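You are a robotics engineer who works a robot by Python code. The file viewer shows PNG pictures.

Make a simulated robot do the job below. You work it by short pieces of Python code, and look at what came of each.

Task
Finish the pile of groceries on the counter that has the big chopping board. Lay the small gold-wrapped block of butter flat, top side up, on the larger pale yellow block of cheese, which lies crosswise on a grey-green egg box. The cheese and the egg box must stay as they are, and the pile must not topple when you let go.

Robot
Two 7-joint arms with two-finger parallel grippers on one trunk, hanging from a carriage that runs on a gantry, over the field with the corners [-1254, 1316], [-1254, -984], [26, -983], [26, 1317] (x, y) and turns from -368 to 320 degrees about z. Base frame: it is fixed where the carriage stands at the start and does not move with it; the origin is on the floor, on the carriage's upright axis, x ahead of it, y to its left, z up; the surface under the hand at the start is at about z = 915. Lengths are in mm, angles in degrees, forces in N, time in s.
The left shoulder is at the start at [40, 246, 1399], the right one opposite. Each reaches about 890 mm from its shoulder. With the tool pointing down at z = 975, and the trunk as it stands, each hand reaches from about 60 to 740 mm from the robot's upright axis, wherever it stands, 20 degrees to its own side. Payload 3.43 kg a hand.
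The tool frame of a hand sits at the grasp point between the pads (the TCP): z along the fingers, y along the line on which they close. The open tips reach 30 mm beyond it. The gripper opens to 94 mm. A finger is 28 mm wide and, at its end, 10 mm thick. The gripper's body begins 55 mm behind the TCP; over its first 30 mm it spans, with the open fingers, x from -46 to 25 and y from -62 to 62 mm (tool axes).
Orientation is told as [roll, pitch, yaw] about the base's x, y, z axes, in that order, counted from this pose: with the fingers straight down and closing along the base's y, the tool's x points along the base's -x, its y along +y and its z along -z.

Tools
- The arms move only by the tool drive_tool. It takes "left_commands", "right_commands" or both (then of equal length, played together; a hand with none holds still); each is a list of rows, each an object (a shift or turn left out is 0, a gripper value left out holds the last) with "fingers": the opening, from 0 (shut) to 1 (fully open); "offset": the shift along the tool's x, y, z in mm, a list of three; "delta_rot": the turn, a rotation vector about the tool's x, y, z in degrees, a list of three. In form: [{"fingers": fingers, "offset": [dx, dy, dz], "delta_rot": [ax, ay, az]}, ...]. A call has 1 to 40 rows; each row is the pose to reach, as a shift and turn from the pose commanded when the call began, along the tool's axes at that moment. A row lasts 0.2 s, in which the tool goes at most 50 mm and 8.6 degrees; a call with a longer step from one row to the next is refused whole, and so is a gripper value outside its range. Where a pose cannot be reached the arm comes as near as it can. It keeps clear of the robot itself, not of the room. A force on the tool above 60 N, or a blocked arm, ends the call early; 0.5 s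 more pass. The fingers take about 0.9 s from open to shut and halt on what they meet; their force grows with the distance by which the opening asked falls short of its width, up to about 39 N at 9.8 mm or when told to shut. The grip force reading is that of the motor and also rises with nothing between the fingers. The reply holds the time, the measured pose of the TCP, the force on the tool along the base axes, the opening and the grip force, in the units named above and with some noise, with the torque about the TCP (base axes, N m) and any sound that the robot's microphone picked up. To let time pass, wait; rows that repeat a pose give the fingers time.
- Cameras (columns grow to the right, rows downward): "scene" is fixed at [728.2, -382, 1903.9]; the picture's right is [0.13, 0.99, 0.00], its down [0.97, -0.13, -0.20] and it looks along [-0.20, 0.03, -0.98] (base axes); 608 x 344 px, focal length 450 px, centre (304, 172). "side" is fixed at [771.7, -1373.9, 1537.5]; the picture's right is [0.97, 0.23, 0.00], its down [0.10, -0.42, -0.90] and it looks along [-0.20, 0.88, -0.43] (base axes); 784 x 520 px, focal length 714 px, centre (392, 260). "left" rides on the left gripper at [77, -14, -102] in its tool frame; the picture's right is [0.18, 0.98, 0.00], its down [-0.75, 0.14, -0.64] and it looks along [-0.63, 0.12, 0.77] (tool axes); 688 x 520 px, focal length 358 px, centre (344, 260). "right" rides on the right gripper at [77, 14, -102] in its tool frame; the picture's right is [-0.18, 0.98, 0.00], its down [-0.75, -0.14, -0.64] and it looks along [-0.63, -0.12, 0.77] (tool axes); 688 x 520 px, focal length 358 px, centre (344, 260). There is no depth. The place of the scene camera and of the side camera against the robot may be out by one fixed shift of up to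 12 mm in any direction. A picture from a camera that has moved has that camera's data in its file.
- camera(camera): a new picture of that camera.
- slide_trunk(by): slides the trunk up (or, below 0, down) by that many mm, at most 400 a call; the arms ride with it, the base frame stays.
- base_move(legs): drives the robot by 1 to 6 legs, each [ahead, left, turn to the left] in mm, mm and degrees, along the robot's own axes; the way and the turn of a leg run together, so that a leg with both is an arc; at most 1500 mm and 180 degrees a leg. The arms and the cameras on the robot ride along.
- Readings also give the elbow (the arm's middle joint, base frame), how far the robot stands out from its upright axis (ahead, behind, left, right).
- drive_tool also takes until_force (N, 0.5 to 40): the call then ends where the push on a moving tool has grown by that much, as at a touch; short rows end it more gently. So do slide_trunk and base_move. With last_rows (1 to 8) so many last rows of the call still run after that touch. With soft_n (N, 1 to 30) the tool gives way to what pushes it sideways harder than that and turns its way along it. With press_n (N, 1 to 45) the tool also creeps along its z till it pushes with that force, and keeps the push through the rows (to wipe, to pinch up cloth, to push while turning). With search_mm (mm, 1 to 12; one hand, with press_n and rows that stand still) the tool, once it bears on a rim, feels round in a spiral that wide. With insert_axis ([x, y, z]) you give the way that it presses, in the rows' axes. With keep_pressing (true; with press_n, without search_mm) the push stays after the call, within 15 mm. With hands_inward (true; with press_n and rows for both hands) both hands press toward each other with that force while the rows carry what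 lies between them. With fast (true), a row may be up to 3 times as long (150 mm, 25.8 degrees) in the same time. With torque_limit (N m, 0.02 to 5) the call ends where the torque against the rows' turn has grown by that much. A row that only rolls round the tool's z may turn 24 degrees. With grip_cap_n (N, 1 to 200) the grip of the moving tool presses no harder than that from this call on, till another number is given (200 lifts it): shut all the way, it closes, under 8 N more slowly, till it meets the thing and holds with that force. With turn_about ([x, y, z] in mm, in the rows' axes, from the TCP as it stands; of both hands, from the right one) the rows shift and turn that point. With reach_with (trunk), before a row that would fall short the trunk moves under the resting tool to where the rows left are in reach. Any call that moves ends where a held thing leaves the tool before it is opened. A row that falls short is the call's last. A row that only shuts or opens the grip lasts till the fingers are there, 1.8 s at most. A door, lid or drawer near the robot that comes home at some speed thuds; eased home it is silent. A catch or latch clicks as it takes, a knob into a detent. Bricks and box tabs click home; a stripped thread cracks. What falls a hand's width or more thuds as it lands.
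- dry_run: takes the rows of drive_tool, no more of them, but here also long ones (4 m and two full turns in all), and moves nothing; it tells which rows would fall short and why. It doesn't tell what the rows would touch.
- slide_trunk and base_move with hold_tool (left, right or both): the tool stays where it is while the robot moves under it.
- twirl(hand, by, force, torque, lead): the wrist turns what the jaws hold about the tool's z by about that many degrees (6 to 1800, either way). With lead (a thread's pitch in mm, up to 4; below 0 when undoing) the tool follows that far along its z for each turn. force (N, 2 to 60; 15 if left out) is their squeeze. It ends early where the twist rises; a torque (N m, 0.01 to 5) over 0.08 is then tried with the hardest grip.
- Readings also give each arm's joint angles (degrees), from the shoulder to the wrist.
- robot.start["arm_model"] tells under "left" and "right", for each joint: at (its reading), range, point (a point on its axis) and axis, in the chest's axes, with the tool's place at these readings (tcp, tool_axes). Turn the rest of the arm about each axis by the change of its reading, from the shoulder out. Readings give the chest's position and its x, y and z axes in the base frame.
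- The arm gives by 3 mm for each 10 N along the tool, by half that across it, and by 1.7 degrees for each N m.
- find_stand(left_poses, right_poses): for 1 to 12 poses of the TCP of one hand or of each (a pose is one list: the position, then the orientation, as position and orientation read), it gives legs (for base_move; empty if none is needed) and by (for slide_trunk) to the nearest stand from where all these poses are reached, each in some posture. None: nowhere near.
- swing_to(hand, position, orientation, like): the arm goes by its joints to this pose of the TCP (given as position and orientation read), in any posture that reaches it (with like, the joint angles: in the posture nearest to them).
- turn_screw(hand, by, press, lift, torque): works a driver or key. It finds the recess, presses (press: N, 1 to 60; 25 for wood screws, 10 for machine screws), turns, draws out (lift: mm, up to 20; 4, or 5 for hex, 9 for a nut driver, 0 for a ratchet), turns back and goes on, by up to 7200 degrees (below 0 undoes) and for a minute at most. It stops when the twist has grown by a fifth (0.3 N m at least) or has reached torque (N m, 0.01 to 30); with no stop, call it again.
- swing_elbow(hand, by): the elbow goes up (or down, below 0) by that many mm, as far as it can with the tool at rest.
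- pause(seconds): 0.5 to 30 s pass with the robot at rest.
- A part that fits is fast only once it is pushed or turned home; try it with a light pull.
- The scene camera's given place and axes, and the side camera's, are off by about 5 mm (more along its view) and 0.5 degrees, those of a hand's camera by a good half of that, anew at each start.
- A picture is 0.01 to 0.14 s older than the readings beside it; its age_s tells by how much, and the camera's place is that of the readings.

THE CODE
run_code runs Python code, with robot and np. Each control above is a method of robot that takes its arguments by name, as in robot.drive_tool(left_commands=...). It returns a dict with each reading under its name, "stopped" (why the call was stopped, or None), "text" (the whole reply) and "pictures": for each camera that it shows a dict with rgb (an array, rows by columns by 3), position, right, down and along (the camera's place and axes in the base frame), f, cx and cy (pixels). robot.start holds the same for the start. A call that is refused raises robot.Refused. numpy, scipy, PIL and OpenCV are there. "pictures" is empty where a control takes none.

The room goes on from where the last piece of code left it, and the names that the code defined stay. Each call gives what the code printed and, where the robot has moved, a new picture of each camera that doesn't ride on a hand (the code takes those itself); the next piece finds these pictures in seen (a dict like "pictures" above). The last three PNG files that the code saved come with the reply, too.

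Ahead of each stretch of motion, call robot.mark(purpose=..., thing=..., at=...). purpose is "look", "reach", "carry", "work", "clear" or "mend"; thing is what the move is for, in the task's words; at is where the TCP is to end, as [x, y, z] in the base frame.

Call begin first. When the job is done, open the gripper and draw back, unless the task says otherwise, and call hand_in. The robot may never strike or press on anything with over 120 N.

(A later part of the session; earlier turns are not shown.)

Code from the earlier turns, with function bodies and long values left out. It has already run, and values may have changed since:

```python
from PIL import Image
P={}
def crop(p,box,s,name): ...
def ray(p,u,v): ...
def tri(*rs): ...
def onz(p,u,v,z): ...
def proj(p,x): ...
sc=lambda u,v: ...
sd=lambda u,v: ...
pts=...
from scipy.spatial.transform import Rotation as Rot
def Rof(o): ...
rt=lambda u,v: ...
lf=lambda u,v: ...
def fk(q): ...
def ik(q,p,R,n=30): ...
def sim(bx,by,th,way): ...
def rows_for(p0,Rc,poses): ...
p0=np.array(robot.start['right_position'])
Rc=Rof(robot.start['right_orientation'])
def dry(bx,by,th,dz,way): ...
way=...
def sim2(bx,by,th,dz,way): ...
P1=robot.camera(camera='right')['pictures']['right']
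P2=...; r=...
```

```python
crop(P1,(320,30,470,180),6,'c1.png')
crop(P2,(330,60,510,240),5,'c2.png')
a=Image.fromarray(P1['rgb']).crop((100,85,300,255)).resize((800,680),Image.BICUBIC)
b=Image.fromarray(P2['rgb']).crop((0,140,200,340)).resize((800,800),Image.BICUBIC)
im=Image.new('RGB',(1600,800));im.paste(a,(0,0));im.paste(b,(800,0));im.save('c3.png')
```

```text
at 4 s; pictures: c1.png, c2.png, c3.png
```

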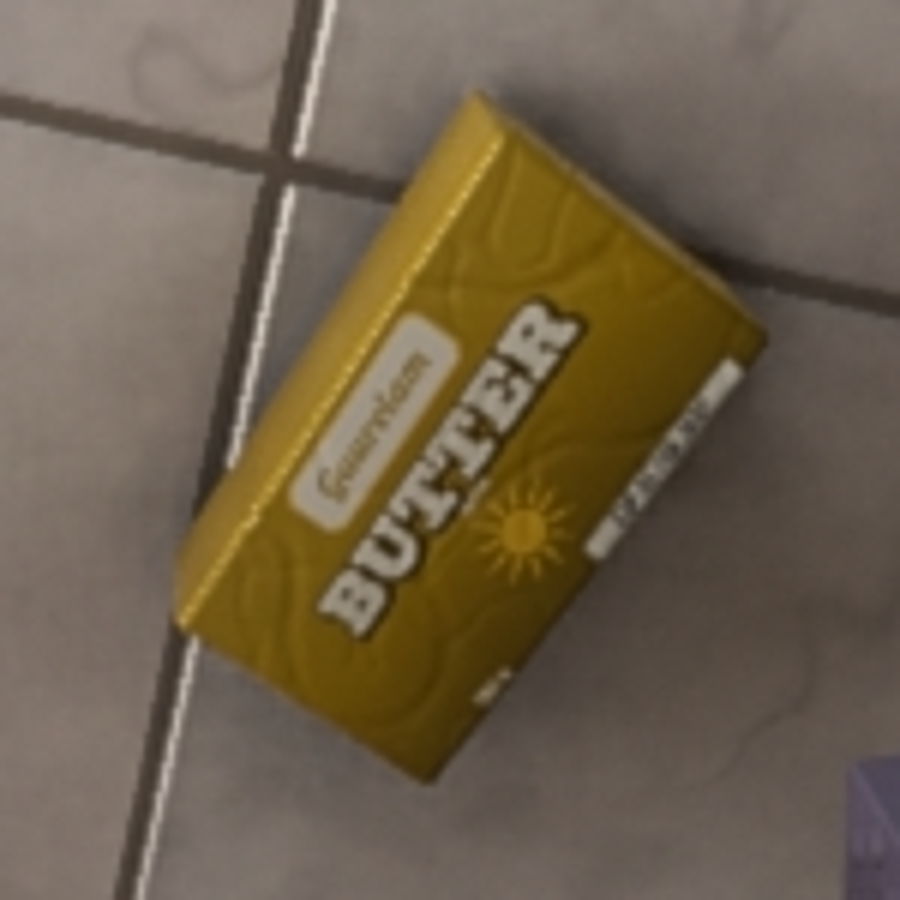

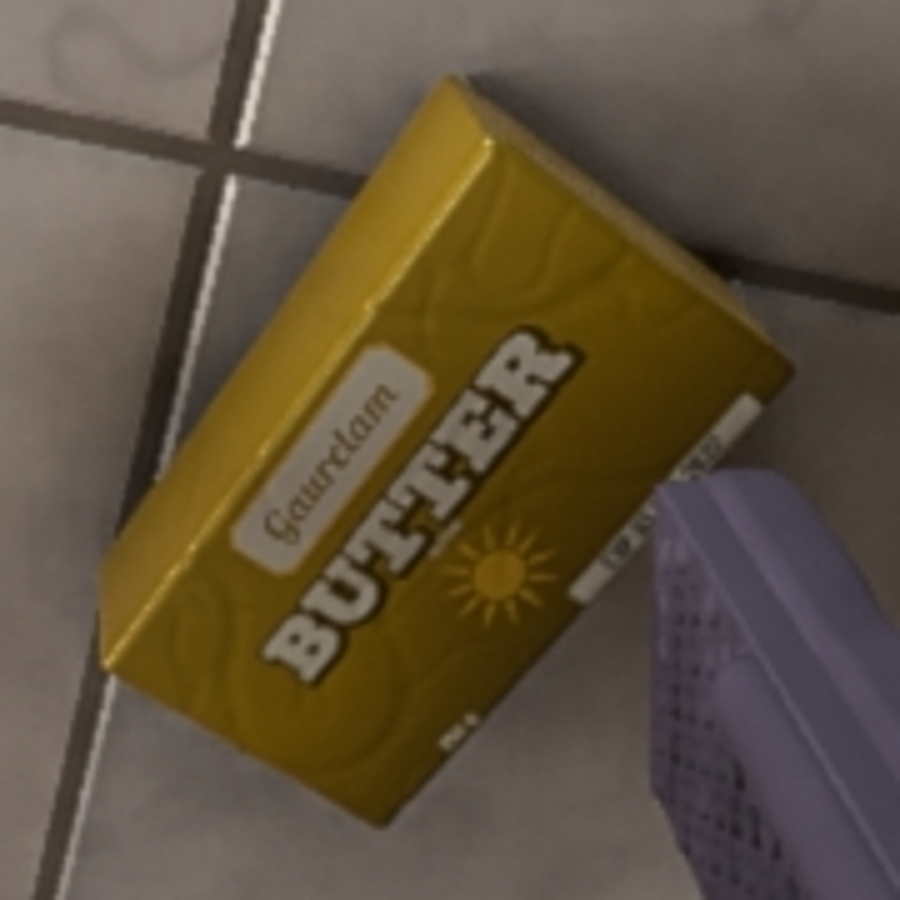

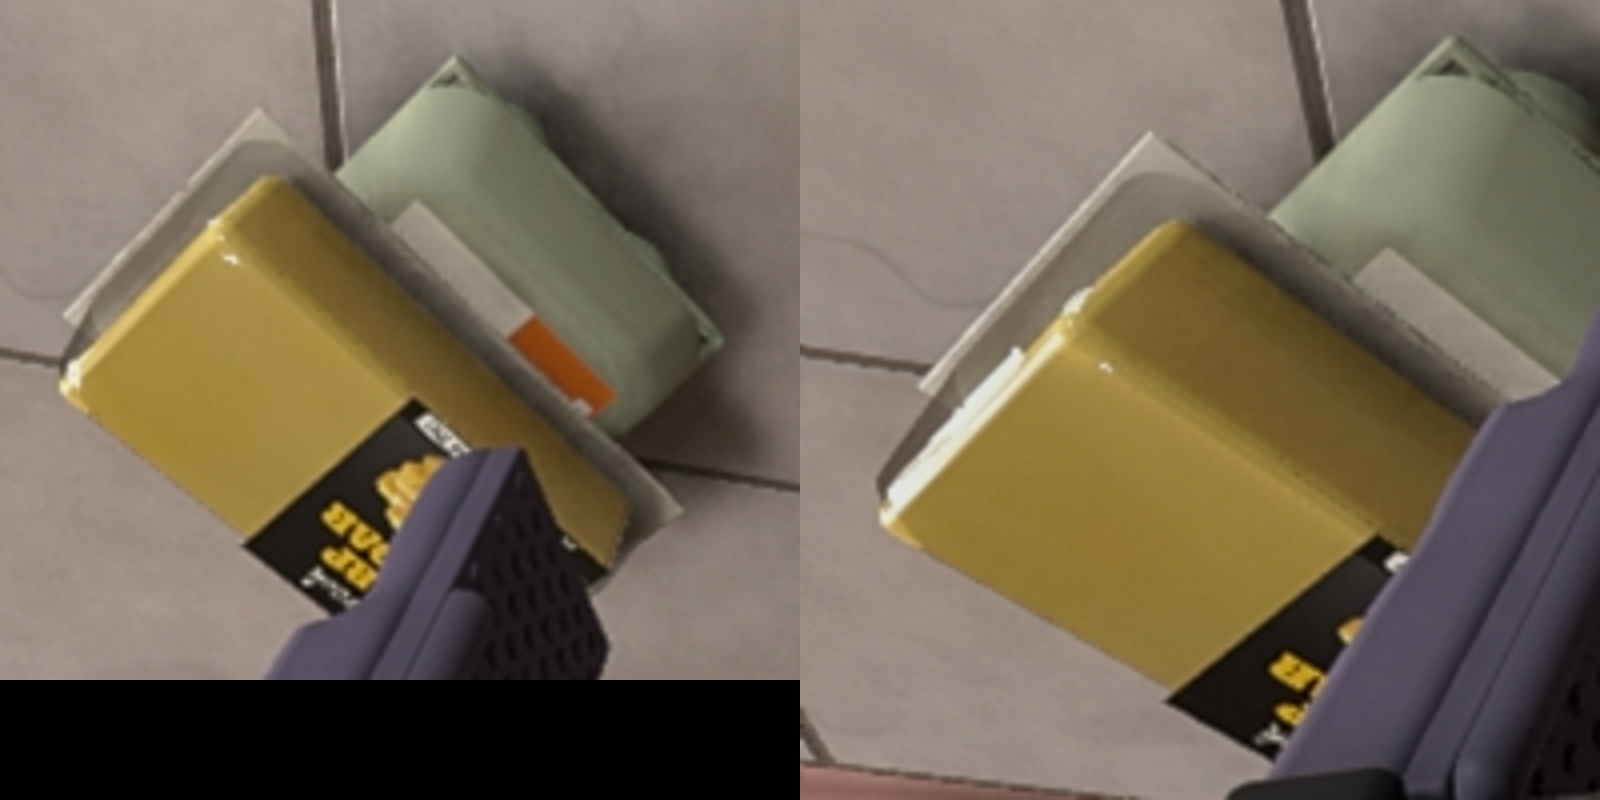

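```python
from scipy.optimize import least_squares
cams={'scene':P['scene'],'side':P['side'],'r0':P['right'],'r1':P1,'r2':P2,'l0':P['left']}
obs=[]
for k,(a,b) in pts.items():
    if k in 'EFGH' and len(k)==1 and k in 'EH': continue
    obs.append((k,'scene',180+a[0]/5,140+a[1]/5))
    if k!='tile1': obs.append((k,'side',380+b[0]/5,260+b[1]/5))
for k,(u,v) in {'A':(503,128),'B':(770,334),'C':(430,788),'D':(176,625),'tile1':(282,168),'Ab':(476,88)}.items(): obs.append((k,'r1',320+u/6,30+v/6))
for k,(u,v) in {'A':(492,138),'B':(797,368),'C':(383,831),'D':(101,669),'tile1':(224,160),'Ab':(451,72)}.items(): obs.append((k,'r2',330+u/5,60+v/5))
for k,(u,v) in {'flE':(260,108),'flH':(63,318),'eggE':(457,54),'lab1':(414,397),'lab2':(243,546),'flF':(684,512),'eggF':(724,343)}.items(): obs.append((k,'r1',100+u/4,85+v/4))
for k,(u,v) in {'flE':(1150,130),'flH':(918,388),'eggE':(1455,35),'lab1':(1378,533),'lab2':(1166,702)}.items(): obs.append((k,'r2',(u-800)/4,140+v/4))
for k,(u,v) in {'A':(762,112),'B':(892,138),'flE':(238,414),'tile1':(638,126),'tile3':(188,199),'Ab':(722,76),'flH':(135,532)}.items(): obs.append((k,'r0',300+u/3,130+v/3))
obs+=[('tile3','scene',180+208/5,140+234/5),('tile3','r1',174,14),('tile3','r2',103,34),('tile2','l0',80,335/3),('tile2','r1',334.5,212.5),('tile2','r2',331,276.5),
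      ('flF','scene',180+527/5,140+587/5),('eggF','scene',180+529/5,140+490/5),('Ab','side',380+70/5,260+258/5)]
names=sorted({o[0] for o in obs})
X0=np.array([tri(*[ray(cams[c],u,v) for k,c,u,v in obs if k==n])[0] for n in names])
grp={'scene':0,'side':1,'r0':2,'r1':2,'r2':2,'l0':3}
def adj(p,d):
    B=np.array([p['right'],p['down'],p['along']]).T
    B2=B@Rot.from_rotvec(d[3:],degrees=True).as_matrix()
    q=dict(p);q['position']=p['position']+B@d[:3];q['right'],q['down'],q['along']=B2.T
    return q
sig=np.array([[8,8,9,.5,.5,.5],[8,8,9,.5,.5,.5],[2,2,3,.3,.3,.3],[2,2,3,.3,.3,.3]])
def res(x):
    D=x[:24].reshape(4,6);X=x[24:].reshape(-1,3)
    cc={c:adj(p,D[grp[c]]) for c,p in cams.items()}
    r=[(proj(cc[c],X[names.index(k)])+0.5*0-np.array([u,v]))/0.7 for k,c,u,v in obs]
    zz=[(X[names.index(k)][2]-915)/1.5 for k in ('tile1','tile2','tile3','Ab')]
    return np.r_[np.concatenate(r),(D/sig).ravel(),zz]
s=least_squares(res,np.r_[np.zeros(24),X0.ravel()],loss='soft_l1')
D=s.x[:24].reshape(4,6);X=dict(zip(names,s.x[24:].reshape(-1,3)))
print(D);print(np.sqrt(np.mean(res(s.x)[:2*len(obs)]**2)))
for k in names:print(k,X[k])
bc=np.mean([X[k] for k in 'ABCD'],0);d=X['D']-X['A']+X['C']-X['B'];w=X['B']-X['A']+X['C']-X['D']
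print('butter',bc,np.degrees(np.arctan2(d[1],d[0])),np.degrees(np.arctan2(w[1],w[0]))-90,np.linalg.norm(d)/2,np.linalg.norm(w)/2)
cc=np.mean([X[k] for k in ('flE','flF','flG','flH')],0);d=X['flF']-X['flE']+X['flG']-X['flH']
print('cheese',cc,np.degrees(np.arctan2(d[1],d[0])),np.linalg.norm(d)/2)
print('egg',(X['eggE']+X['eggG'])/2,(X['eggF']+X['eggH'])/2)
```

```text
[[ 1.2 -1.2 -6.3 -0.4  0.3  0.2]
 [ 0.5 -8.9  0.9 -0.4 -0.2 -0. ]
 [ 0.9  1.9 -4.9  0.1 -0.5 -0.7]
 [-0.3 -1.  -1.5  0.2 -0.1  0.1]]
0.4555914754216353
A [ 522.  -299.   952.1]
Ab [ 522.1 -299.5  915.2]
B [ 543.4 -243.5  951.8]
C [ 636.1 -278.7  952.6]
D [ 613.9 -335.3  953.2]
F [ 713.7 -426.  1026. ]
G [ 770.3 -475.  1025.2]
eggE [ 607.2 -487.7  948. ]
eggF [ 675.3 -407.8  953.1]
eggG [ 793.3 -509.6  946.9]
eggH [ 724.3 -588.2  948.5]
flE [ 616.2 -525.8  987.3]
flF [ 715.6 -411.8  988.4]
flG [ 784.5 -474.8  988.2]
flH [ 686.1 -586.4  988.5]
lab1 [ 668.7 -478.4 1026.5]
lab2 [ 725.6 -527.9 1027.5]
tile1 [ 541.5 -330.7  914.1]
tile2 [ 746.8 -330.2  913.5]
tile3 [ 541.8 -535.4  915.4]
butter [ 578.8 -289.1  952.4] -21.16928967730839 -21.285856553939993 98.96715700976401 60.137720319886405
cheese [ 700.6 -499.7  988.1] 48.760019538365476 150.01356041922884
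egg [ 700.2 -498.7  947.5] [ 699.8 -498.   950.8]
at 4 s; pictures: none, as the robot has not moved
```

```python
def bez(ctrl,t):
    c=[np.array(x,float) for x in ctrl]
    while len(c)>1:c=[a+(b-a)*t for a,b in zip(c[:-1],c[1:])]
    return c[0]
def ease(t): return t*t*(3-2*t)
def state(r): return np.array(r['right_position'],float),Rof(r['right_orientation'])
def check(rows):
    o=np.array([[0,0,0]]+[x['offset'] for x in rows]);a=np.array([[0,0,0]]+[x['delta_rot'] for x in rows])
    print('max step',np.linalg.norm(np.diff(o,axis=0),axis=1).max().round(1),np.linalg.norm(np.diff(a,axis=0),axis=1).max().round(1))
p0,Rc=state(r);y0=r['right_orientation'][2]
G=np.array([579,-289,951.]);yg=-21.2
N=13;poses=[]
for i in range(1,N+1):
    t=i/N
    sxy=ease(min(1,t/0.68));sz=ease(t)
    p=np.r_[p0[:2]+(G[:2]-p0[:2])*sxy,p0[2]+(G[2]-p0[2])*sz]
    yw=y0+(yg-y0)*sxy
    poses.append((p,Rof([0,0,yw]),1.0));print(p,round(yw,1))
rows=rows_for(p0,Rc,poses);check(rows)
d=robot.dry_run(right_commands=rows);print(d['text'])
if 'every row is in reach' in d['text']:
    robot.mark(purpose='reach',thing='gold-wrapped block of butter',at=G.tolist())
    r=robot.drive_tool(right_commands=rows);print(r['text'])
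    P3=robot.camera(camera='right')['pictures']['right'];Image.fromarray(P3['rgb']).save('r3.png')
```

```text
[ 545.8 -348.9 1111.6] 20.2
[ 549.1 -343.  1104. ] 16.1
[ 553.8 -334.5 1092.3] 10.2
[ 559.4 -324.5 1077.5] 3.3
[ 565.2 -314.  1060.5] -3.9
[ 570.6 -304.1 1042.1] -10.8
[ 575.1 -296.  1023.3] -16.4
[ 578.1 -290.6 1004.9] -20.1
[ 579.  -289.   987.9] -21.2
[ 579.  -289.   973.1] -21.2
[ 579.  -289.   961.4] -21.2
[ 579.  -289.   953.8] -21.2
[ 579. -289.  951.] -21.2
max step 21.6 7.2
every row is in reach
time: 6.8
left_position: [619.5, 199.5, 1093.4]
left_orientation: [0.0, 0.0, 21.6]
left_contact_force: [0.0, -0.3, 0.7]
left_torque: [-0.01, 0.02, 0.0]
left_opening: 93.9
left_grasp_force: 0.2
left_joint angles: [65.4, -23.5, -11.1, 47.2, 1.6, -114.8, 24.4]
left_elbow: [278.6, 218.8, 1160.2]
right_position: [578.9, -288.8, 950.4]
right_orientation: [0.1, 0.0, -21.4]
right_contact_force: [0.7, -0.6, -0.1]
right_torque: [0.01, 0.0, -0.01]
right_opening: 93.9
right_grasp_force: 0.2
right_joint angles: [-43.5, 119.4, 16.2, 104.1, -55.1, 13.1, 166.7]
right_elbow: [375.1, -431.6, 1363.2]
right joints allow a turn about the tool's z of: [10.0, -350.0]
trunk travel left (down, up): [-492.0, 289.0]
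robot x, y, heading: [9.2, 3.3, 21.7]
stands out: [691.0, 94.0, 322.0, 617.0]
chest position: [9.8, 2.3, 1260.8]
chest axes: [[0.9292, 0.3697, 0.0], [-0.3697, 0.9292, 0.0], [0.0, 0.0, 1.0]]
at 7 s; pictures: scene, side, r3.png
```

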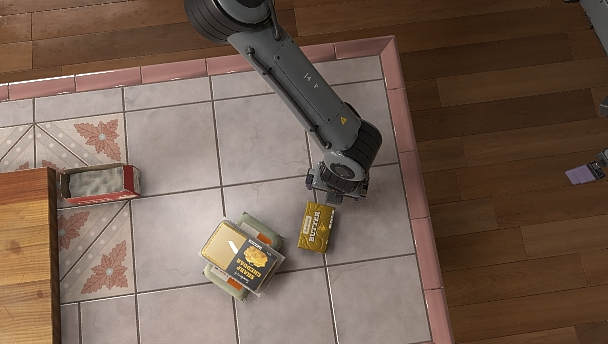

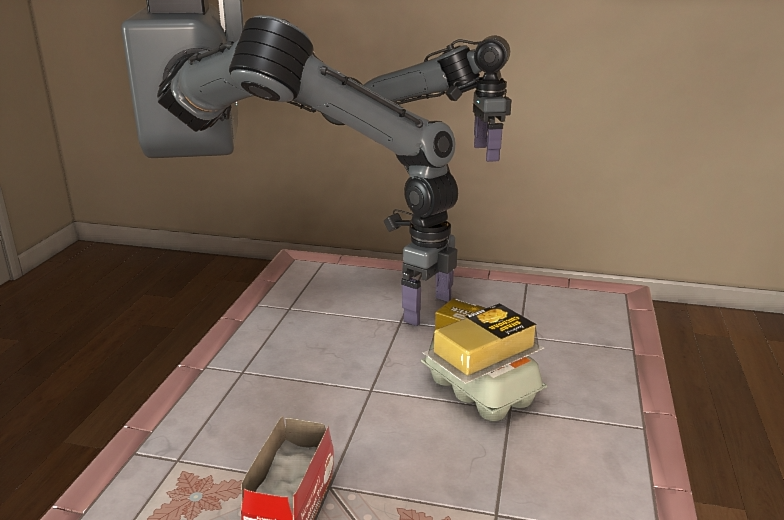

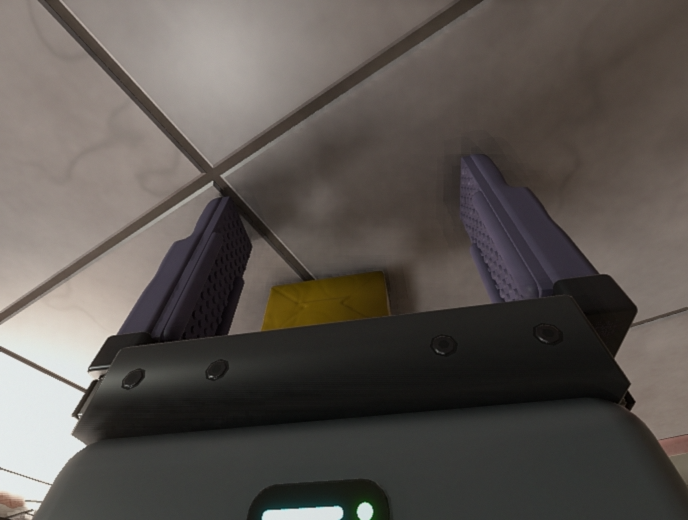

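```python
S1=robot.camera(camera='scene')['pictures']['scene'];S2=robot.camera(camera='side')['pictures']['side']
P3b=robot.camera(camera='right')['pictures']['right']
print('change since last picture',np.abs(S1['rgb'][195:265,290:345].astype(float)-seen['scene']['rgb'][195:265,290:345]).mean(),
      'pile vs start',np.abs(S1['rgb'][210:305,195:288].astype(float)-P['scene']['rgb'][210:305,195:288]).mean())
crop(S1,(180,140,380,320),5,'c1.png')
crop(S2,(380,260,560,430),5,'c2.png')
crop(P3b,(230,240,430,350),5,'c3.png')
```

```text
change since last picture 0.8135930735930736 pile vs start 1.010564044519902
at 7 s; pictures: c1.png, c2.png, c3.png
```

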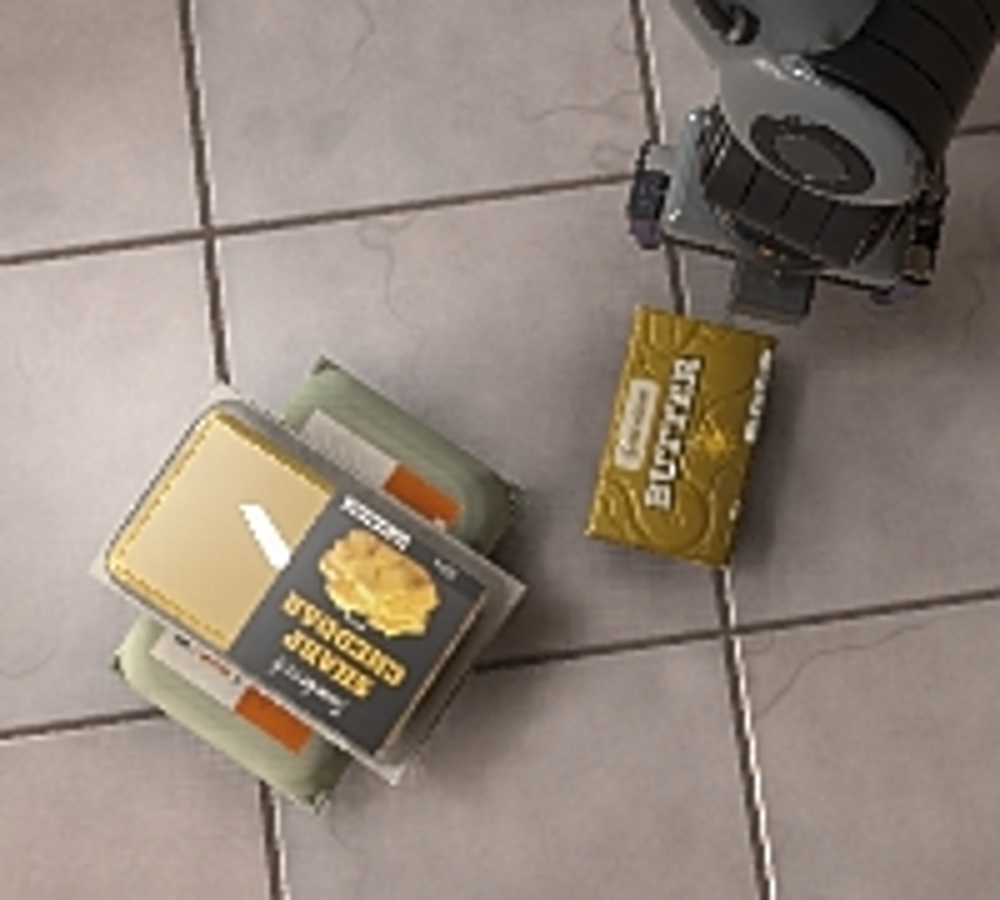

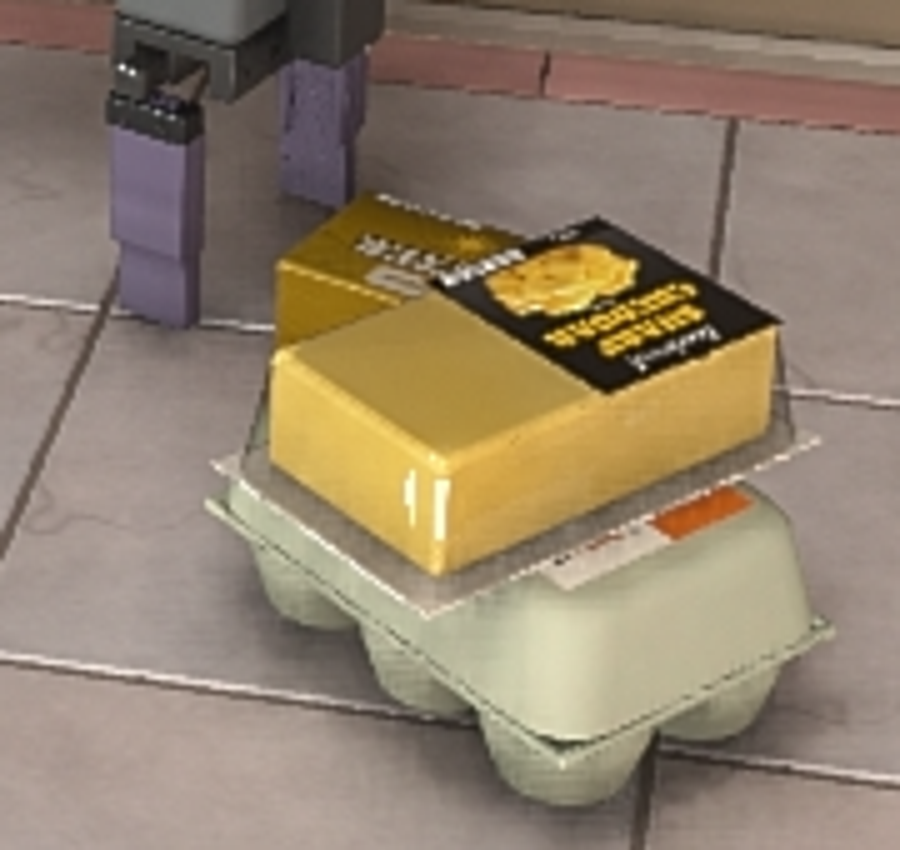

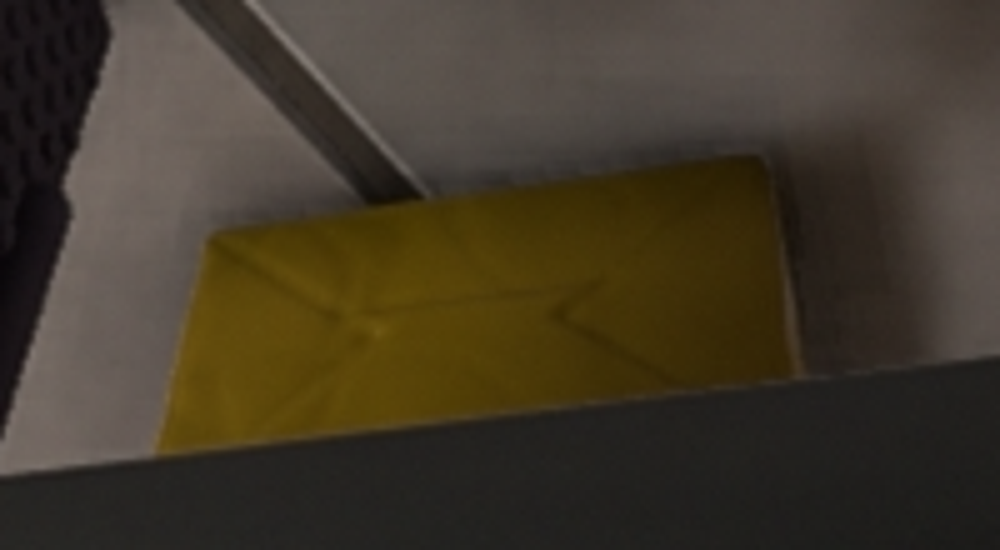

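```python
cs=adj(S1,D[0]);cd=adj(S2,D[1]);ch=adj(P3b,D[2])
new={'A':(638,305),'B':(778,337),'C':(727,568),'D':(585,535)}
Y={k:onz(cs,180+u/5,140+v/5,952.4) for k,(u,v) in new.items()}
print(Y)
print('side',onz(cd,380+277/5,260+263/5,952.4),onz(cd,380+366/5,260+192/5,952.4))
print('hand',onz(ch,230+207/5,240+233/5,915),onz(ch,230+768/5,240+153/5,915),'raw',onz(P3b,230+207/5,240+233/5,915),onz(P3b,230+768/5,240+153/5,915))
print('tile1',onz(ch,213,175,915),onz(P3b,213,175,915))
b2=np.mean(list(Y.values()),0);d=Y['D']-Y['A']+Y['C']-Y['B'];w=Y['B']-Y['A']+Y['C']-Y['D']
yb=np.degrees(np.arctan2(d[1],d[0]));print(b2,yb,np.degrees(np.arctan2(w[1],w[0]))-90,np.linalg.norm(d)/2,np.linalg.norm(w)/2)
p0,Rc=state(r)
print('in tool frame now',{k:Rc.T@(v-p0) for k,v in Y.items()})
Rg=Rof([0,0,yb]);G2=np.r_[b2[:2],951]
for k in ('eggE','eggF','eggG','flE','flF','flG','F','G','lab1'):print(k,Rg.T@(X[k]-G2))
```

```text
{'A': array([ 603.9, -350.7,  952.4]), 'B': array([ 625.8, -293.4,  952.4]), 'C': array([ 718.8, -329.3,  952.4]), 'D': array([ 697.1, -386.3,  952.4])}
side [ 604.6 -349.5  952.4] [ 625.8 -294.3  952.4]
hand [ 606.5 -352.8  915. ] [ 627.8 -294.6  915. ] raw [ 604.8 -349.   915. ] [ 626.1 -293.4  915. ]
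tile1 [ 541.2 -331.7  915. ] [ 542.  -328.4  915. ]
[ 661.4 -339.9  952.4] -20.976630610158377 -20.822022808516678 99.73162550251129 61.1799260316764
in tool frame now {'A': array([-45.9, -48.5,  -2.1]), 'B': array([-45.3,  12.8,  -2. ]), 'C': array([-145. ,   13.4,   -2. ]), 'D': array([-145.7,  -47.6,   -2.1])}
eggE [  -2.3 -157.4    3. ]
eggF [-37.3 -58.4  -2.1]
eggG [-183.9 -111.3    4.1]
flE [ -24.3 -189.7  -36.3]
flF [-76.3 -47.7 -37.4]
flG [-163.2  -81.9  -37.2]
F [-79.6 -61.7 -75. ]
G [-150.   -87.1  -74.2]
lab1 [ -56.4 -126.7  -75.5]
at 7 s; pictures: none, as the robot has not moved
```

```python
p0,Rc=state(r)
G2=np.array([660.5,-339.7,951.]);yg=-21.0
ex=np.array([np.cos(np.radians(yg)),np.sin(np.radians(yg)),0]);ey=np.array([-ex[1],ex[0],0])
dl=(G2-p0)@ex;dt=(G2-p0)@ey;print(dl,dt)
N=9;poses=[]
for i in range(1,N+1):
    t=i/N
    p=p0+ex*dl*ease(t)+ey*dt*ease(min(1,t/0.36));p[2]=p0[2]+(G2[2]-p0[2])*t+7*np.sin(np.pi*t)
    poses.append((p,Rof([0,0,yg]),1.0));print(p,round(dl*ease(t),1),round(dt*ease(min(1,t/0.36)),1))
rows=rows_for(p0,Rc,poses);check(rows)
d=robot.dry_run(right_commands=rows);print(d['text'])
if 'every row is in reach' in d['text']:
    robot.mark(purpose='mend',thing='gold-wrapped block of butter',at=G2.tolist())
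    r=robot.drive_tool(right_commands=rows);print(r['text'])
    P4=robot.camera(camera='right')['pictures']['right'];Image.fromarray(P4['rgb']).save('r4.png')
```

```text
94.42109143402746 -18.276419025811037
[ 580.4 -293.8  952.9] 3.2 -4.1
[ 585.6 -304.5  955. ] 11.9 -12.3
[ 595.3 -314.4  956.7] 24.5 -18.0
[ 609.1 -320.   957.6] 39.4 -18.3
[ 623.7 -325.6  957.6] 55.0 -18.3
[ 637.6 -330.9  956.9] 69.9 -18.3
[ 649.4 -335.4  955.4] 82.5 -18.3
[ 657.5 -338.5  953.3] 91.2 -18.3
[ 660.5 -339.7  951. ] 94.4 -18.3
max step 15.7 0.4
every row is in reach
time: 8.9
left_position: [619.5, 199.6, 1093.4]
left_orientation: [0.0, 0.0, 21.6]
left_contact_force: [0.3, -0.5, -0.4]
left_torque: [0.01, 0.03, 0.02]
left_opening: 93.9
left_grasp_force: 0.2
left_joint angles: [65.4, -23.5, -11.1, 47.3, 1.6, -114.8, 24.4]
left_elbow: [278.6, 218.8, 1160.2]
right_position: [660.6, -340.2, 951.1]
right_orientation: [0.1, 0.0, -20.9]
right_contact_force: [0.3, 0.8, -0.7]
right_torque: [0.03, 0.0, 0.01]
right_opening: 93.9
right_grasp_force: 0.0
right_joint angles: [-53.6, 125.6, 17.3, 81.7, -50.9, 25.6, 155.7]
right_elbow: [409.2, -396.0, 1359.3]
right joints allow a turn about the tool's z of: [20.0, -350.0]
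trunk travel left (down, up): [-492.0, 289.0]
robot x, y, heading: [9.2, 3.3, 21.7]
stands out: [691.0, 94.0, 322.0, 614.0]
chest position: [9.8, 2.4, 1260.8]
chest axes: [[0.9292, 0.3697, 0.0], [-0.3697, 0.9292, 0.0], [0.0, 0.0, 1.0]]
at 9 s; pictures: scene, side, r4.png
```

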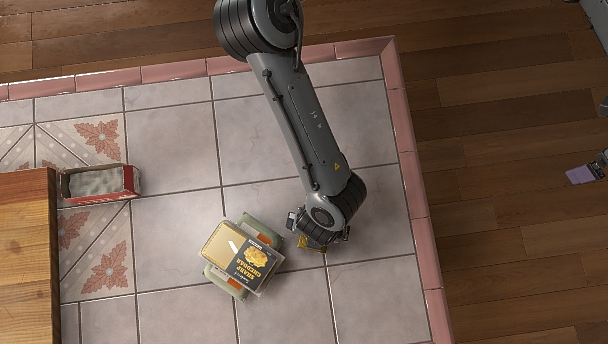

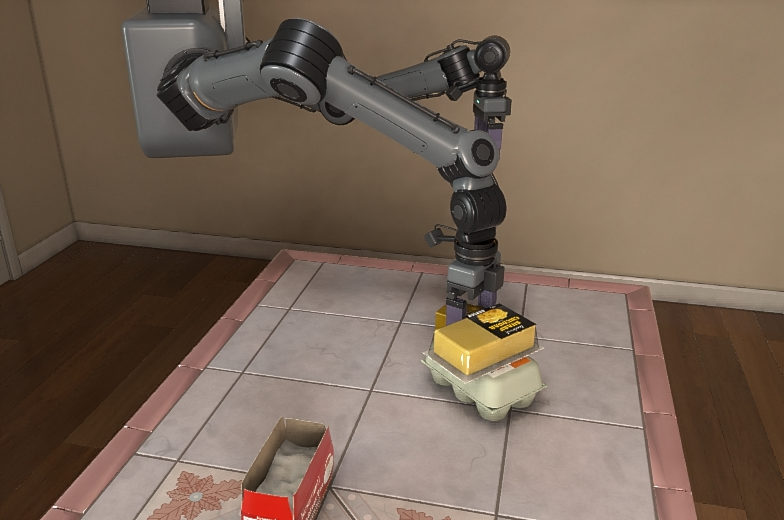

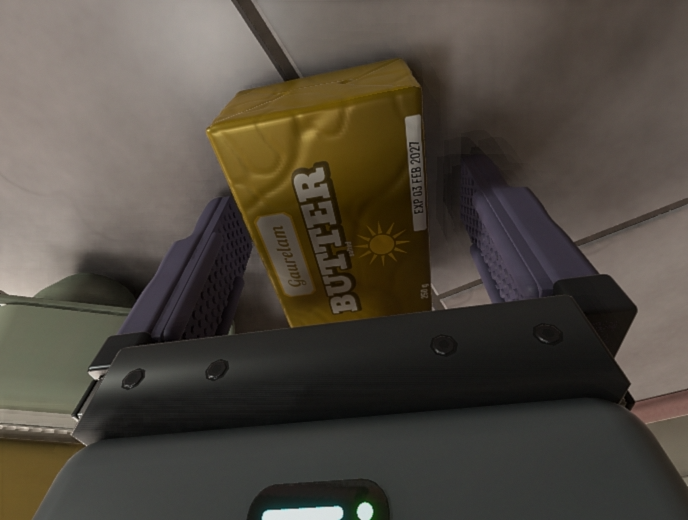

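```python
p0,Rc=state(r);ch=adj(P4,D[2])
print([Rc.T@(onz(ch,u,v,952.4)-p0) for u,v in [(206,129),(421,85)]])
robot.mark(purpose='reach',thing='gold-wrapped block of butter',at=G2.tolist())
r=robot.drive_tool(right_commands=[{'fingers':0.0}],grip_cap_n=14);print(r['text'])
P5=robot.camera(camera='right')['pictures']['right'];Image.fromarray(P5['rgb']).save('r5.png')
```

```text
[array([ 49.3, -31.2,  -1.4]), array([50.2, 31.6, -1.2])]
time: 11.3
left_position: [619.5, 199.5, 1093.4]
left_orientation: [0.0, 0.0, 21.6]
left_contact_force: [-0.1, -1.0, -0.3]
left_mean force: [0.14, 0.14, 0.25]
left_torque: [-0.01, 0.03, 0.01]
left_opening: 93.9
left_grasp_force: 0.1
left_joint angles: [65.4, -23.5, -11.1, 47.3, 1.6, -114.8, 24.4]
left_elbow: [278.6, 218.8, 1160.2]
right_position: [660.5, -340.4, 951.1]
right_orientation: [0.1, 0.0, -20.9]
right_contact_force: [-1.1, 0.6, -0.7]
right_mean force: [0.0, 0.03, 0.1]
right_torque: [-0.05, -0.12, 0.01]
right_opening: 66.3
right_grasp_force: 11.4
right_joint angles: [-53.6, 125.6, 17.3, 81.7, -50.9, 25.6, 155.7]
right_elbow: [409.2, -396.0, 1359.3]
right joints allow a turn about the tool's z of: [20.0, -350.0]
trunk travel left (down, up): [-492.0, 289.0]
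robot x, y, heading: [9.2, 3.3, 21.7]
stands out: [691.0, 94.0, 322.0, 610.0]
chest position: [9.8, 2.3, 1260.8]
chest axes: [[0.9291, 0.3697, 0.0], [-0.3697, 0.9291, 0.0], [0.0, 0.0, 1.0]]
at 11 s; pictures: scene, side, r5.png
```

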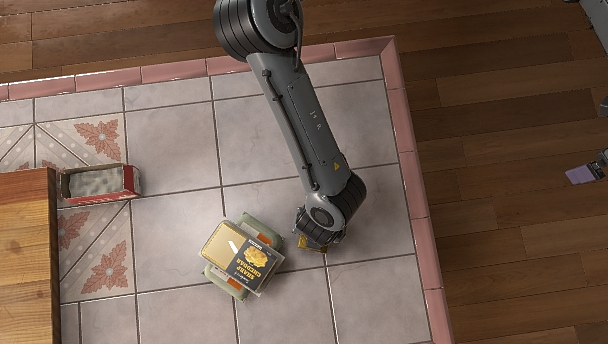

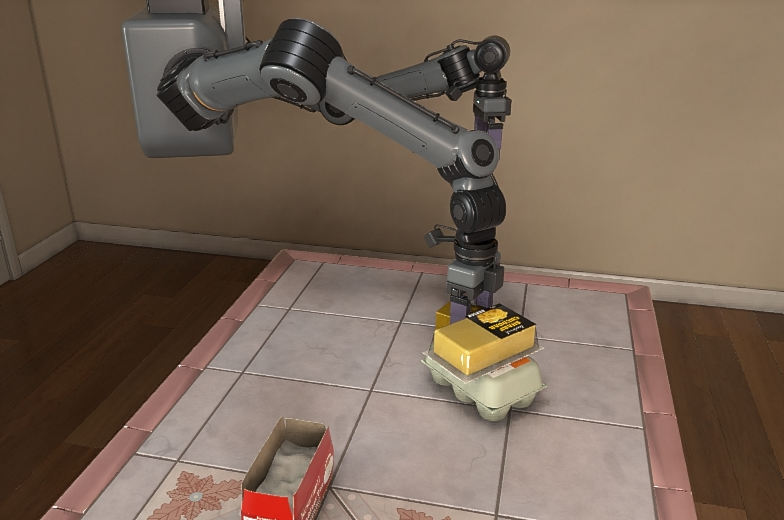

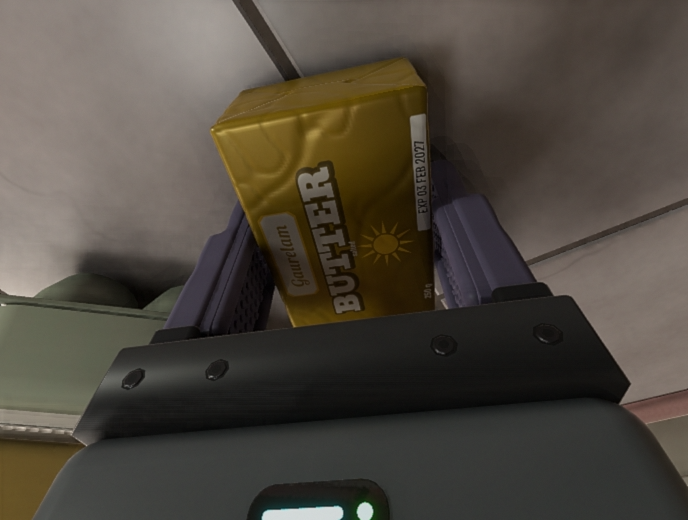

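```python
c=robot.camera(camera='right');print(c['text'])
P5=c['pictures']['right']
crop(P5,(170,40,530,340),3,'c1.png')
crop(P4,(170,40,530,340),3,'c2.png')
ch=adj(P5,D[2]);p0,Rc=state(r)
for z in (952.4,950,948):print(z,[Rc.T@(onz(ch,u,v,z)-p0) for u,v in [(211,128),(427,84)]])
print([Rc.T@(onz(ch,u,v,915)-p0) for u,v in [(240,91),(408,57)]])
```

```text
taken
952.4 [array([ 49.4, -29.6,  -1.4]), array([50.2, 33.2, -1.2])]
950 [array([ 48.7, -30.7,   1. ]), array([49.5, 33.6,  1.2])]
948 [array([ 48.1, -31.6,   3. ]), array([49. , 33.9,  3.2])]
[array([ 49.9, -29.8,  36. ]), array([49.9, 32.7, 36.2])]
at 11 s; pictures: c1.png, c2.png
```

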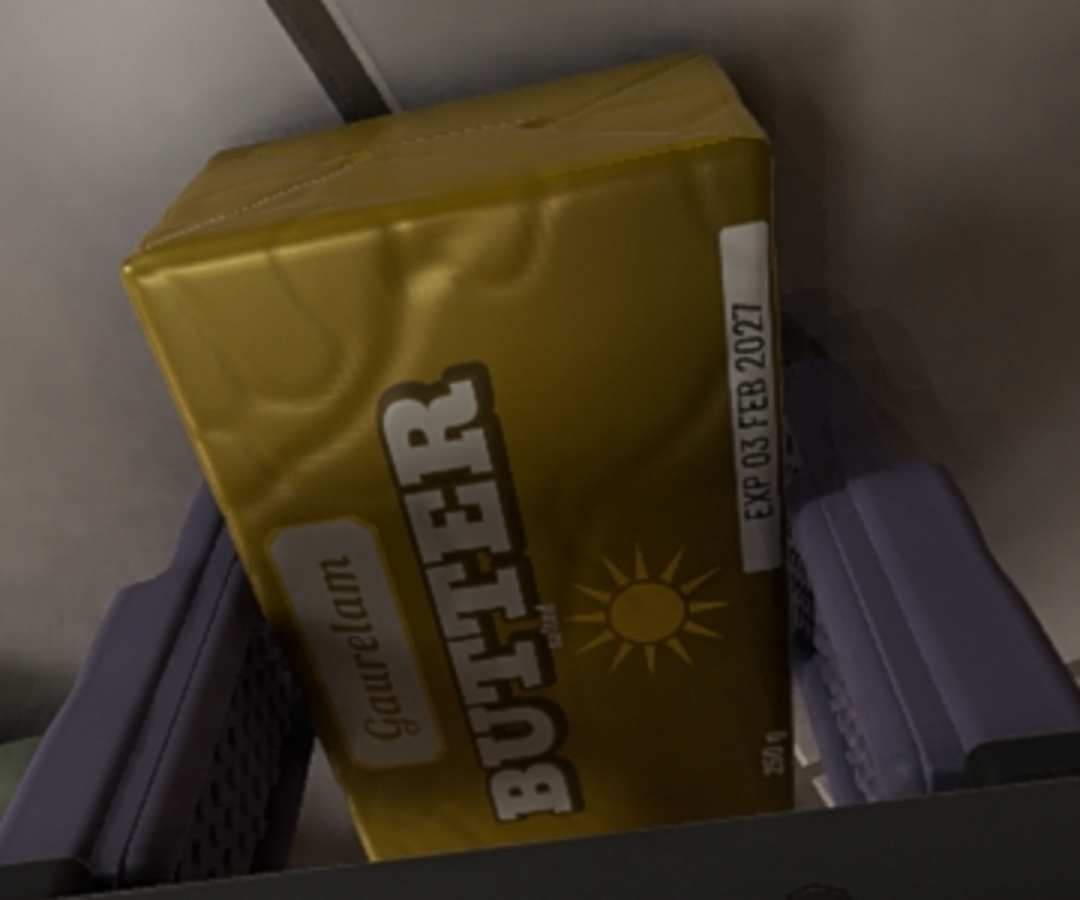

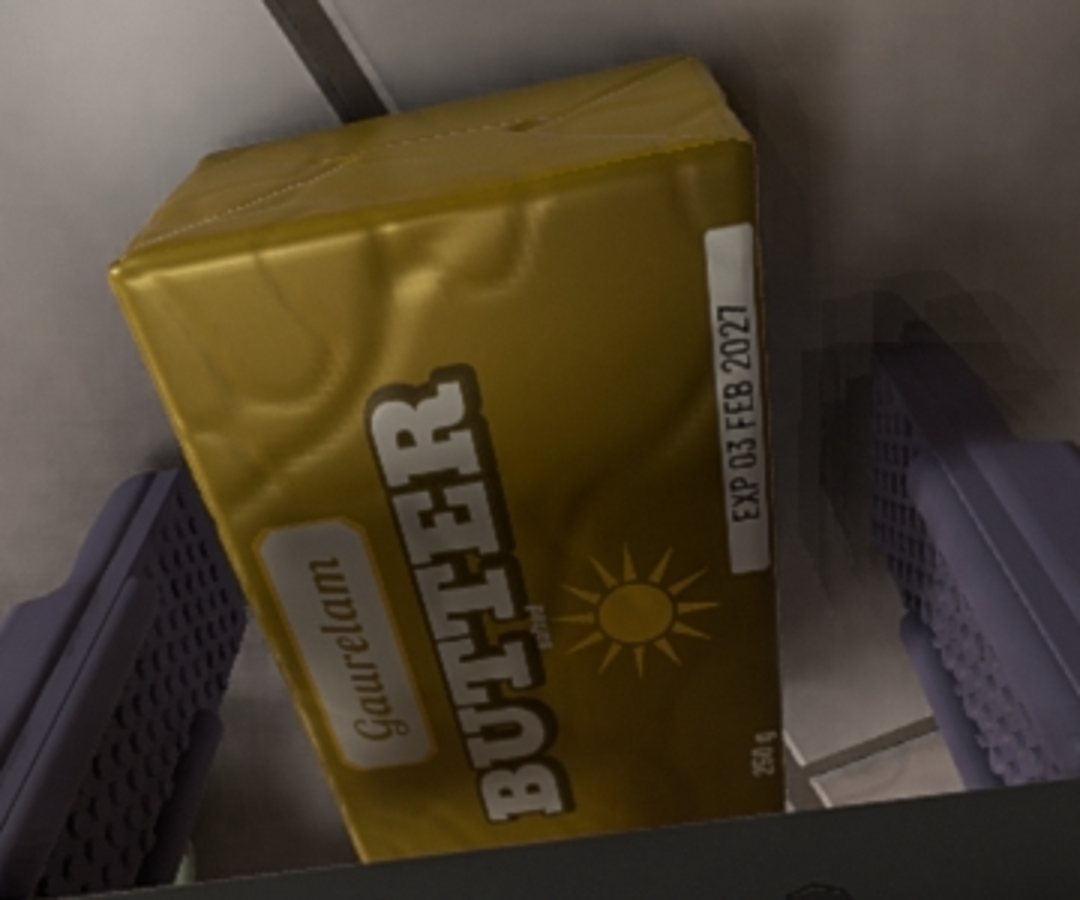

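```python
def boxdist(pw,c,yaw,hx,hy,z0,z1):
    Rz=Rot.from_euler('z',yaw,degrees=True).as_matrix();q=(pw-np.r_[c[:2],0])@Rz
    dx=np.maximum(np.abs(q[:,0])-hx,0);dy=np.maximum(np.abs(q[:,1])-hy,0);dz=np.maximum(np.maximum(q[:,2]-z1,z0-q[:,2]),0)
    return np.sqrt(dx**2+dy**2+dz**2).min()
def grid(x,y,z): return np.array(np.meshgrid(np.linspace(*x,9),np.linspace(*y,9),np.linspace(*z,5))).reshape(3,-1).T
body=np.vstack([grid((-50,50),(-32,32),(-2,36)),grid((-14,14),(-52,52),(-55,30)),grid((-46,25),(-62,62),(-85,-55))])
def clear(p,R):
    pw=body@R.T+p;c=np.array([700.5,-499.5])
    return min(boxdist(pw,c,48.8,76,47,986,990),boxdist(pw,c,48.8,68,40,986,1027),boxdist(pw,c,48.8,53,79,915,987))
p0,Rc=state(r);y0=r['right_orientation'][2]
H=np.array([700.5,-499.5,1080.]);yp=48.8
N=20;poses=[]
for i in range(1,N+1):
    t=i/N
    up=ease(min(1,t/0.5));dn=ease(np.clip((t-0.62)/0.38,0,1))
    sxy=ease(np.clip((t-0.29)/0.63,0,1));sy=ease(np.clip((t-0.2)/0.72,0,1))
    p=np.r_[p0[:2]+(H[:2]-p0[:2])*sxy,p0[2]+(1108-p0[2])*up+(H[2]-1108)*dn]
    R=Rof([0,0,y0+(yp-y0)*sy]);poses.append((p,R));print(p,round(y0+(yp-y0)*sy,1),round(clear(p,R),1))
rows=rows_for(p0,Rc,poses);check(rows)
d=robot.dry_run(right_commands=rows);print(d['text'])
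mc=min(clear(*x) for x in poses)
if 'every row is in reach' in d['text'] and mc>14:
    robot.mark(purpose='carry',thing='gold-wrapped block of butter',at=[700.5,-499.5,1062.5])
    r=robot.drive_tool(right_commands=rows);print(r['text'])
    P6=robot.camera(camera='right')['pictures']['right'];Image.fromarray(P6['rgb']).save('r6.png')
    S2=robot.camera(camera='side')['pictures']['side'];crop(S2,(400,240,580,430),5,'c2.png')
```

```text
[ 660.5 -340.4  955.5] -20.9 23.5
[ 660.5 -340.4  967.4] -20.9 24.7
[ 660.5 -340.4  985. ] -20.9 24.7
[ 660.5 -340.4 1006.3] -20.9 24.7
[ 660.5 -340.4 1029.5] -19.9 26.7
[ 660.5 -340.5 1052.8] -17.2 39.6
[ 661.5 -344.5 1074.1] -13.1 38.7
[ 663.7 -353.3 1091.7] -7.8 42.2
[ 666.9 -366.  1103.6] -1.5 46.5
[ 670.9 -381.6 1108. ] 5.3 46.7
[ 675.3 -399.3 1108. ] 12.5 45.0
[ 680.  -418.1 1108. ] 19.7 45.0
[ 684.8 -436.9 1107.5] 26.7 44.5
[ 689.3 -454.8 1104.8] 33.3 41.8
[ 693.3 -471.  1100.4] 39.0 37.4
[ 696.7 -484.4 1095.1] 43.6 32.1
[ 699.1 -494.  1089.6] 47.0 26.6
[ 700.4 -499.  1084.8] 48.6 21.8
[ 700.5 -499.5 1081.3] 48.8 18.3
[ 700.5 -499.5 1080. ] 48.8 17.0
max step 23.2 7.2
every row is in reach
time: 15.8
left_position: [619.3, 199.6, 1093.3]
left_orientation: [0.0, 0.0, 21.6]
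left_contact_force: [-0.4, -0.3, -0.5]
left_torque: [0.01, -0.05, 0.01]
left_opening: 93.9
left_grasp_force: 0.0
left_joint angles: [65.4, -23.5, -11.1, 47.2, 1.6, -114.8, 24.4]
left_elbow: [278.6, 218.8, 1160.2]
right_position: [702.0, -497.8, 1078.7]
right_orientation: [0.0, 0.0, 48.5]
right_contact_force: [0.6, -0.2, -2.3]
right_torque: [0.01, -0.04, -0.02]
right_opening: 66.3
right_grasp_force: 12.0
right_joint angles: [-46.3, 133.7, -10.2, 56.1, -42.3, 57.3, 72.6]
right_elbow: [402.6, -373.0, 1398.1]
right joints allow a turn about the tool's z of: [130.0, -340.0]
trunk travel left (down, up): [-492.0, 289.0]
robot x, y, heading: [9.2, 3.3, 21.7]
stands out: [691.0, 94.0, 322.0, 773.0]
chest position: [9.7, 2.5, 1260.8]
chest axes: [[0.9292, 0.3697, -0.0001], [-0.3697, 0.9292, 0.0002], [0.0002, -0.0001, 1.0]]
at 16 s; pictures: scene, side, r6.png, c2.png
```

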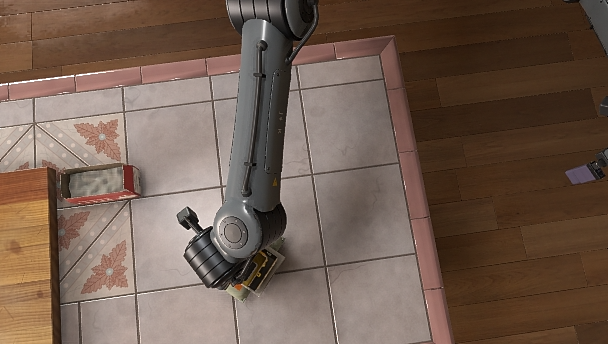

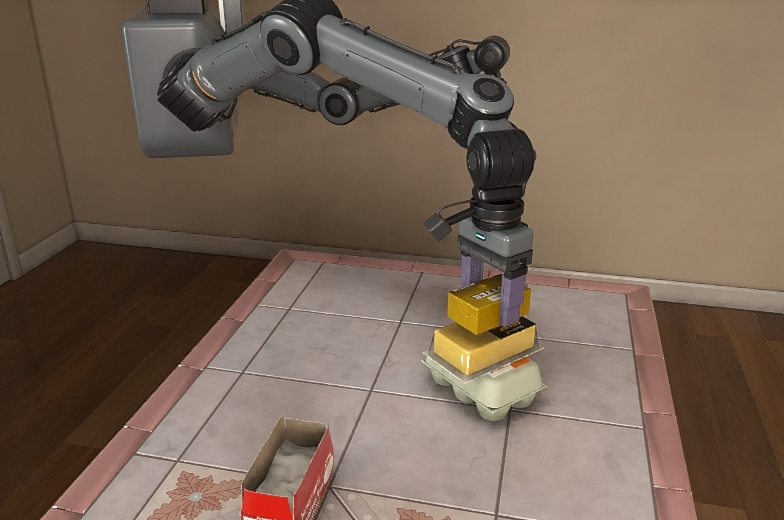

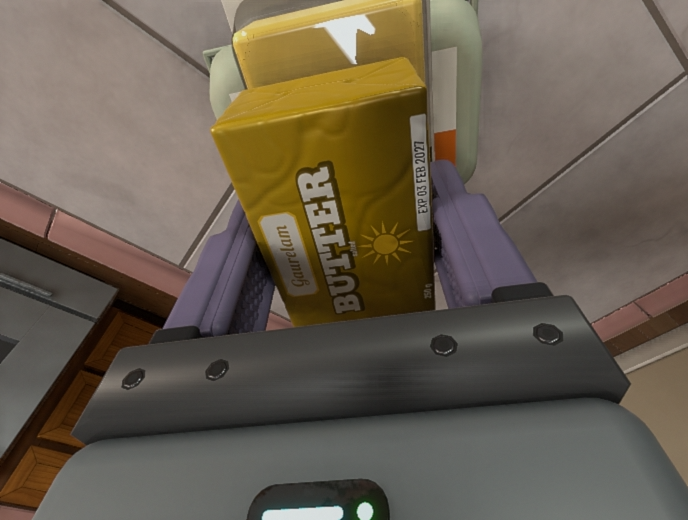

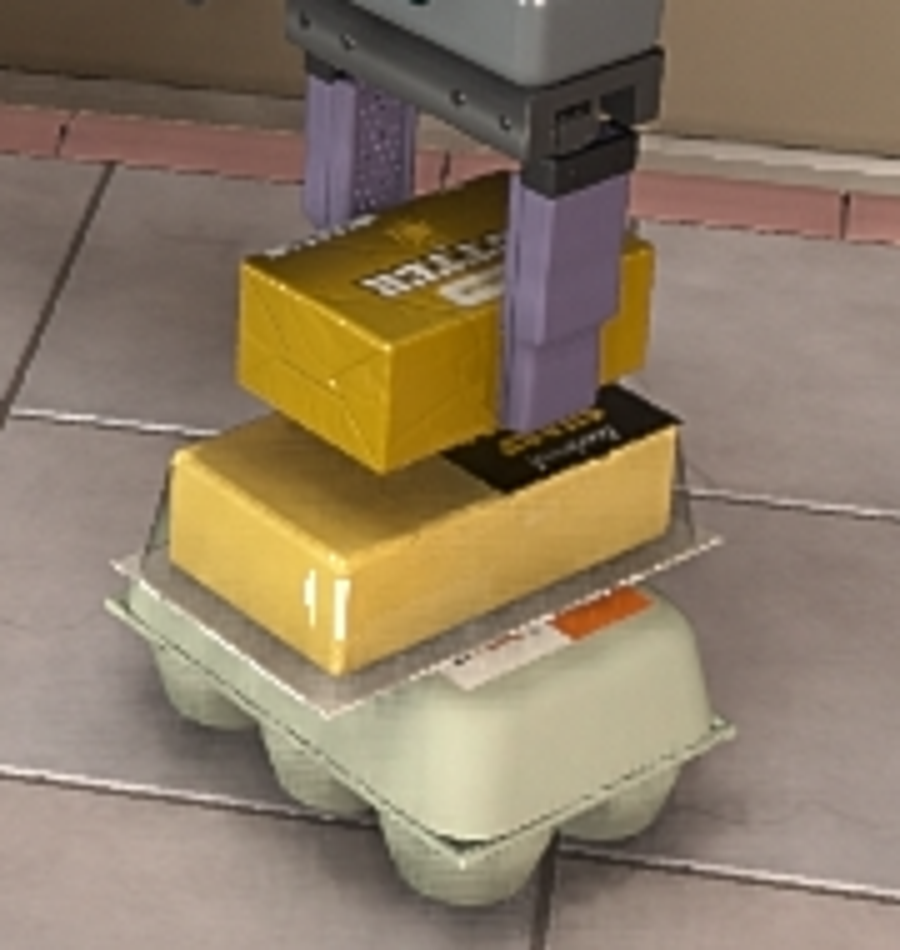

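```python
p0,Rc=state(r);ch=adj(P6,D[2]);cd=adj(S2,D[1])
crop(P6,(190,0,500,200),4,'c1.png')
print('cheese near corners in tool frame',[Rc.T@(onz(ch,u,v,1025)-p0) for u,v in [(232,32),(423,-2)]])
f=lambda u,v:(400+u/5,240+v/5)
zb=p0[2]-36
bb=[onz(cd,*f(u,v),zb) for u,v in [(238,385),(386,474),(648,368)]]
ct=[onz(cd,*f(u,v),1026) for u,v in [(172,452),(340,563),(678,424)]]
print('butter bottom',bb,(bb[0]+bb[2])/2);print('cheese top',ct,(ct[0]+ct[2])/2)
print([proj(cd,p0+Rc@np.array(x))*5-np.array([2000,1200]) for x in [(50,31,36),(50,-31,36),(-50,-31,36)]])
```

```text
cheese near corners in tool frame [array([ 65.8, -30.8,  53.7]), array([63.4, 40.9, 53.7])]
butter bottom [array([ 648.7, -513. , 1042.7]), array([ 694.6, -550.5, 1042.7]), array([ 759.2, -477.4, 1042.7])] [ 703.9 -495.2 1042.7]
cheese top [array([ 632.6, -525.3, 1026. ]), array([ 685.8, -570.5, 1026. ]), array([ 768.9, -477.8, 1026. ])] [ 700.8 -501.5 1026. ]
[array([226.6, 386.7]), array([374.3, 483.2]), array([644.5, 373.8])]
at 16 s; pictures: c1.png
```

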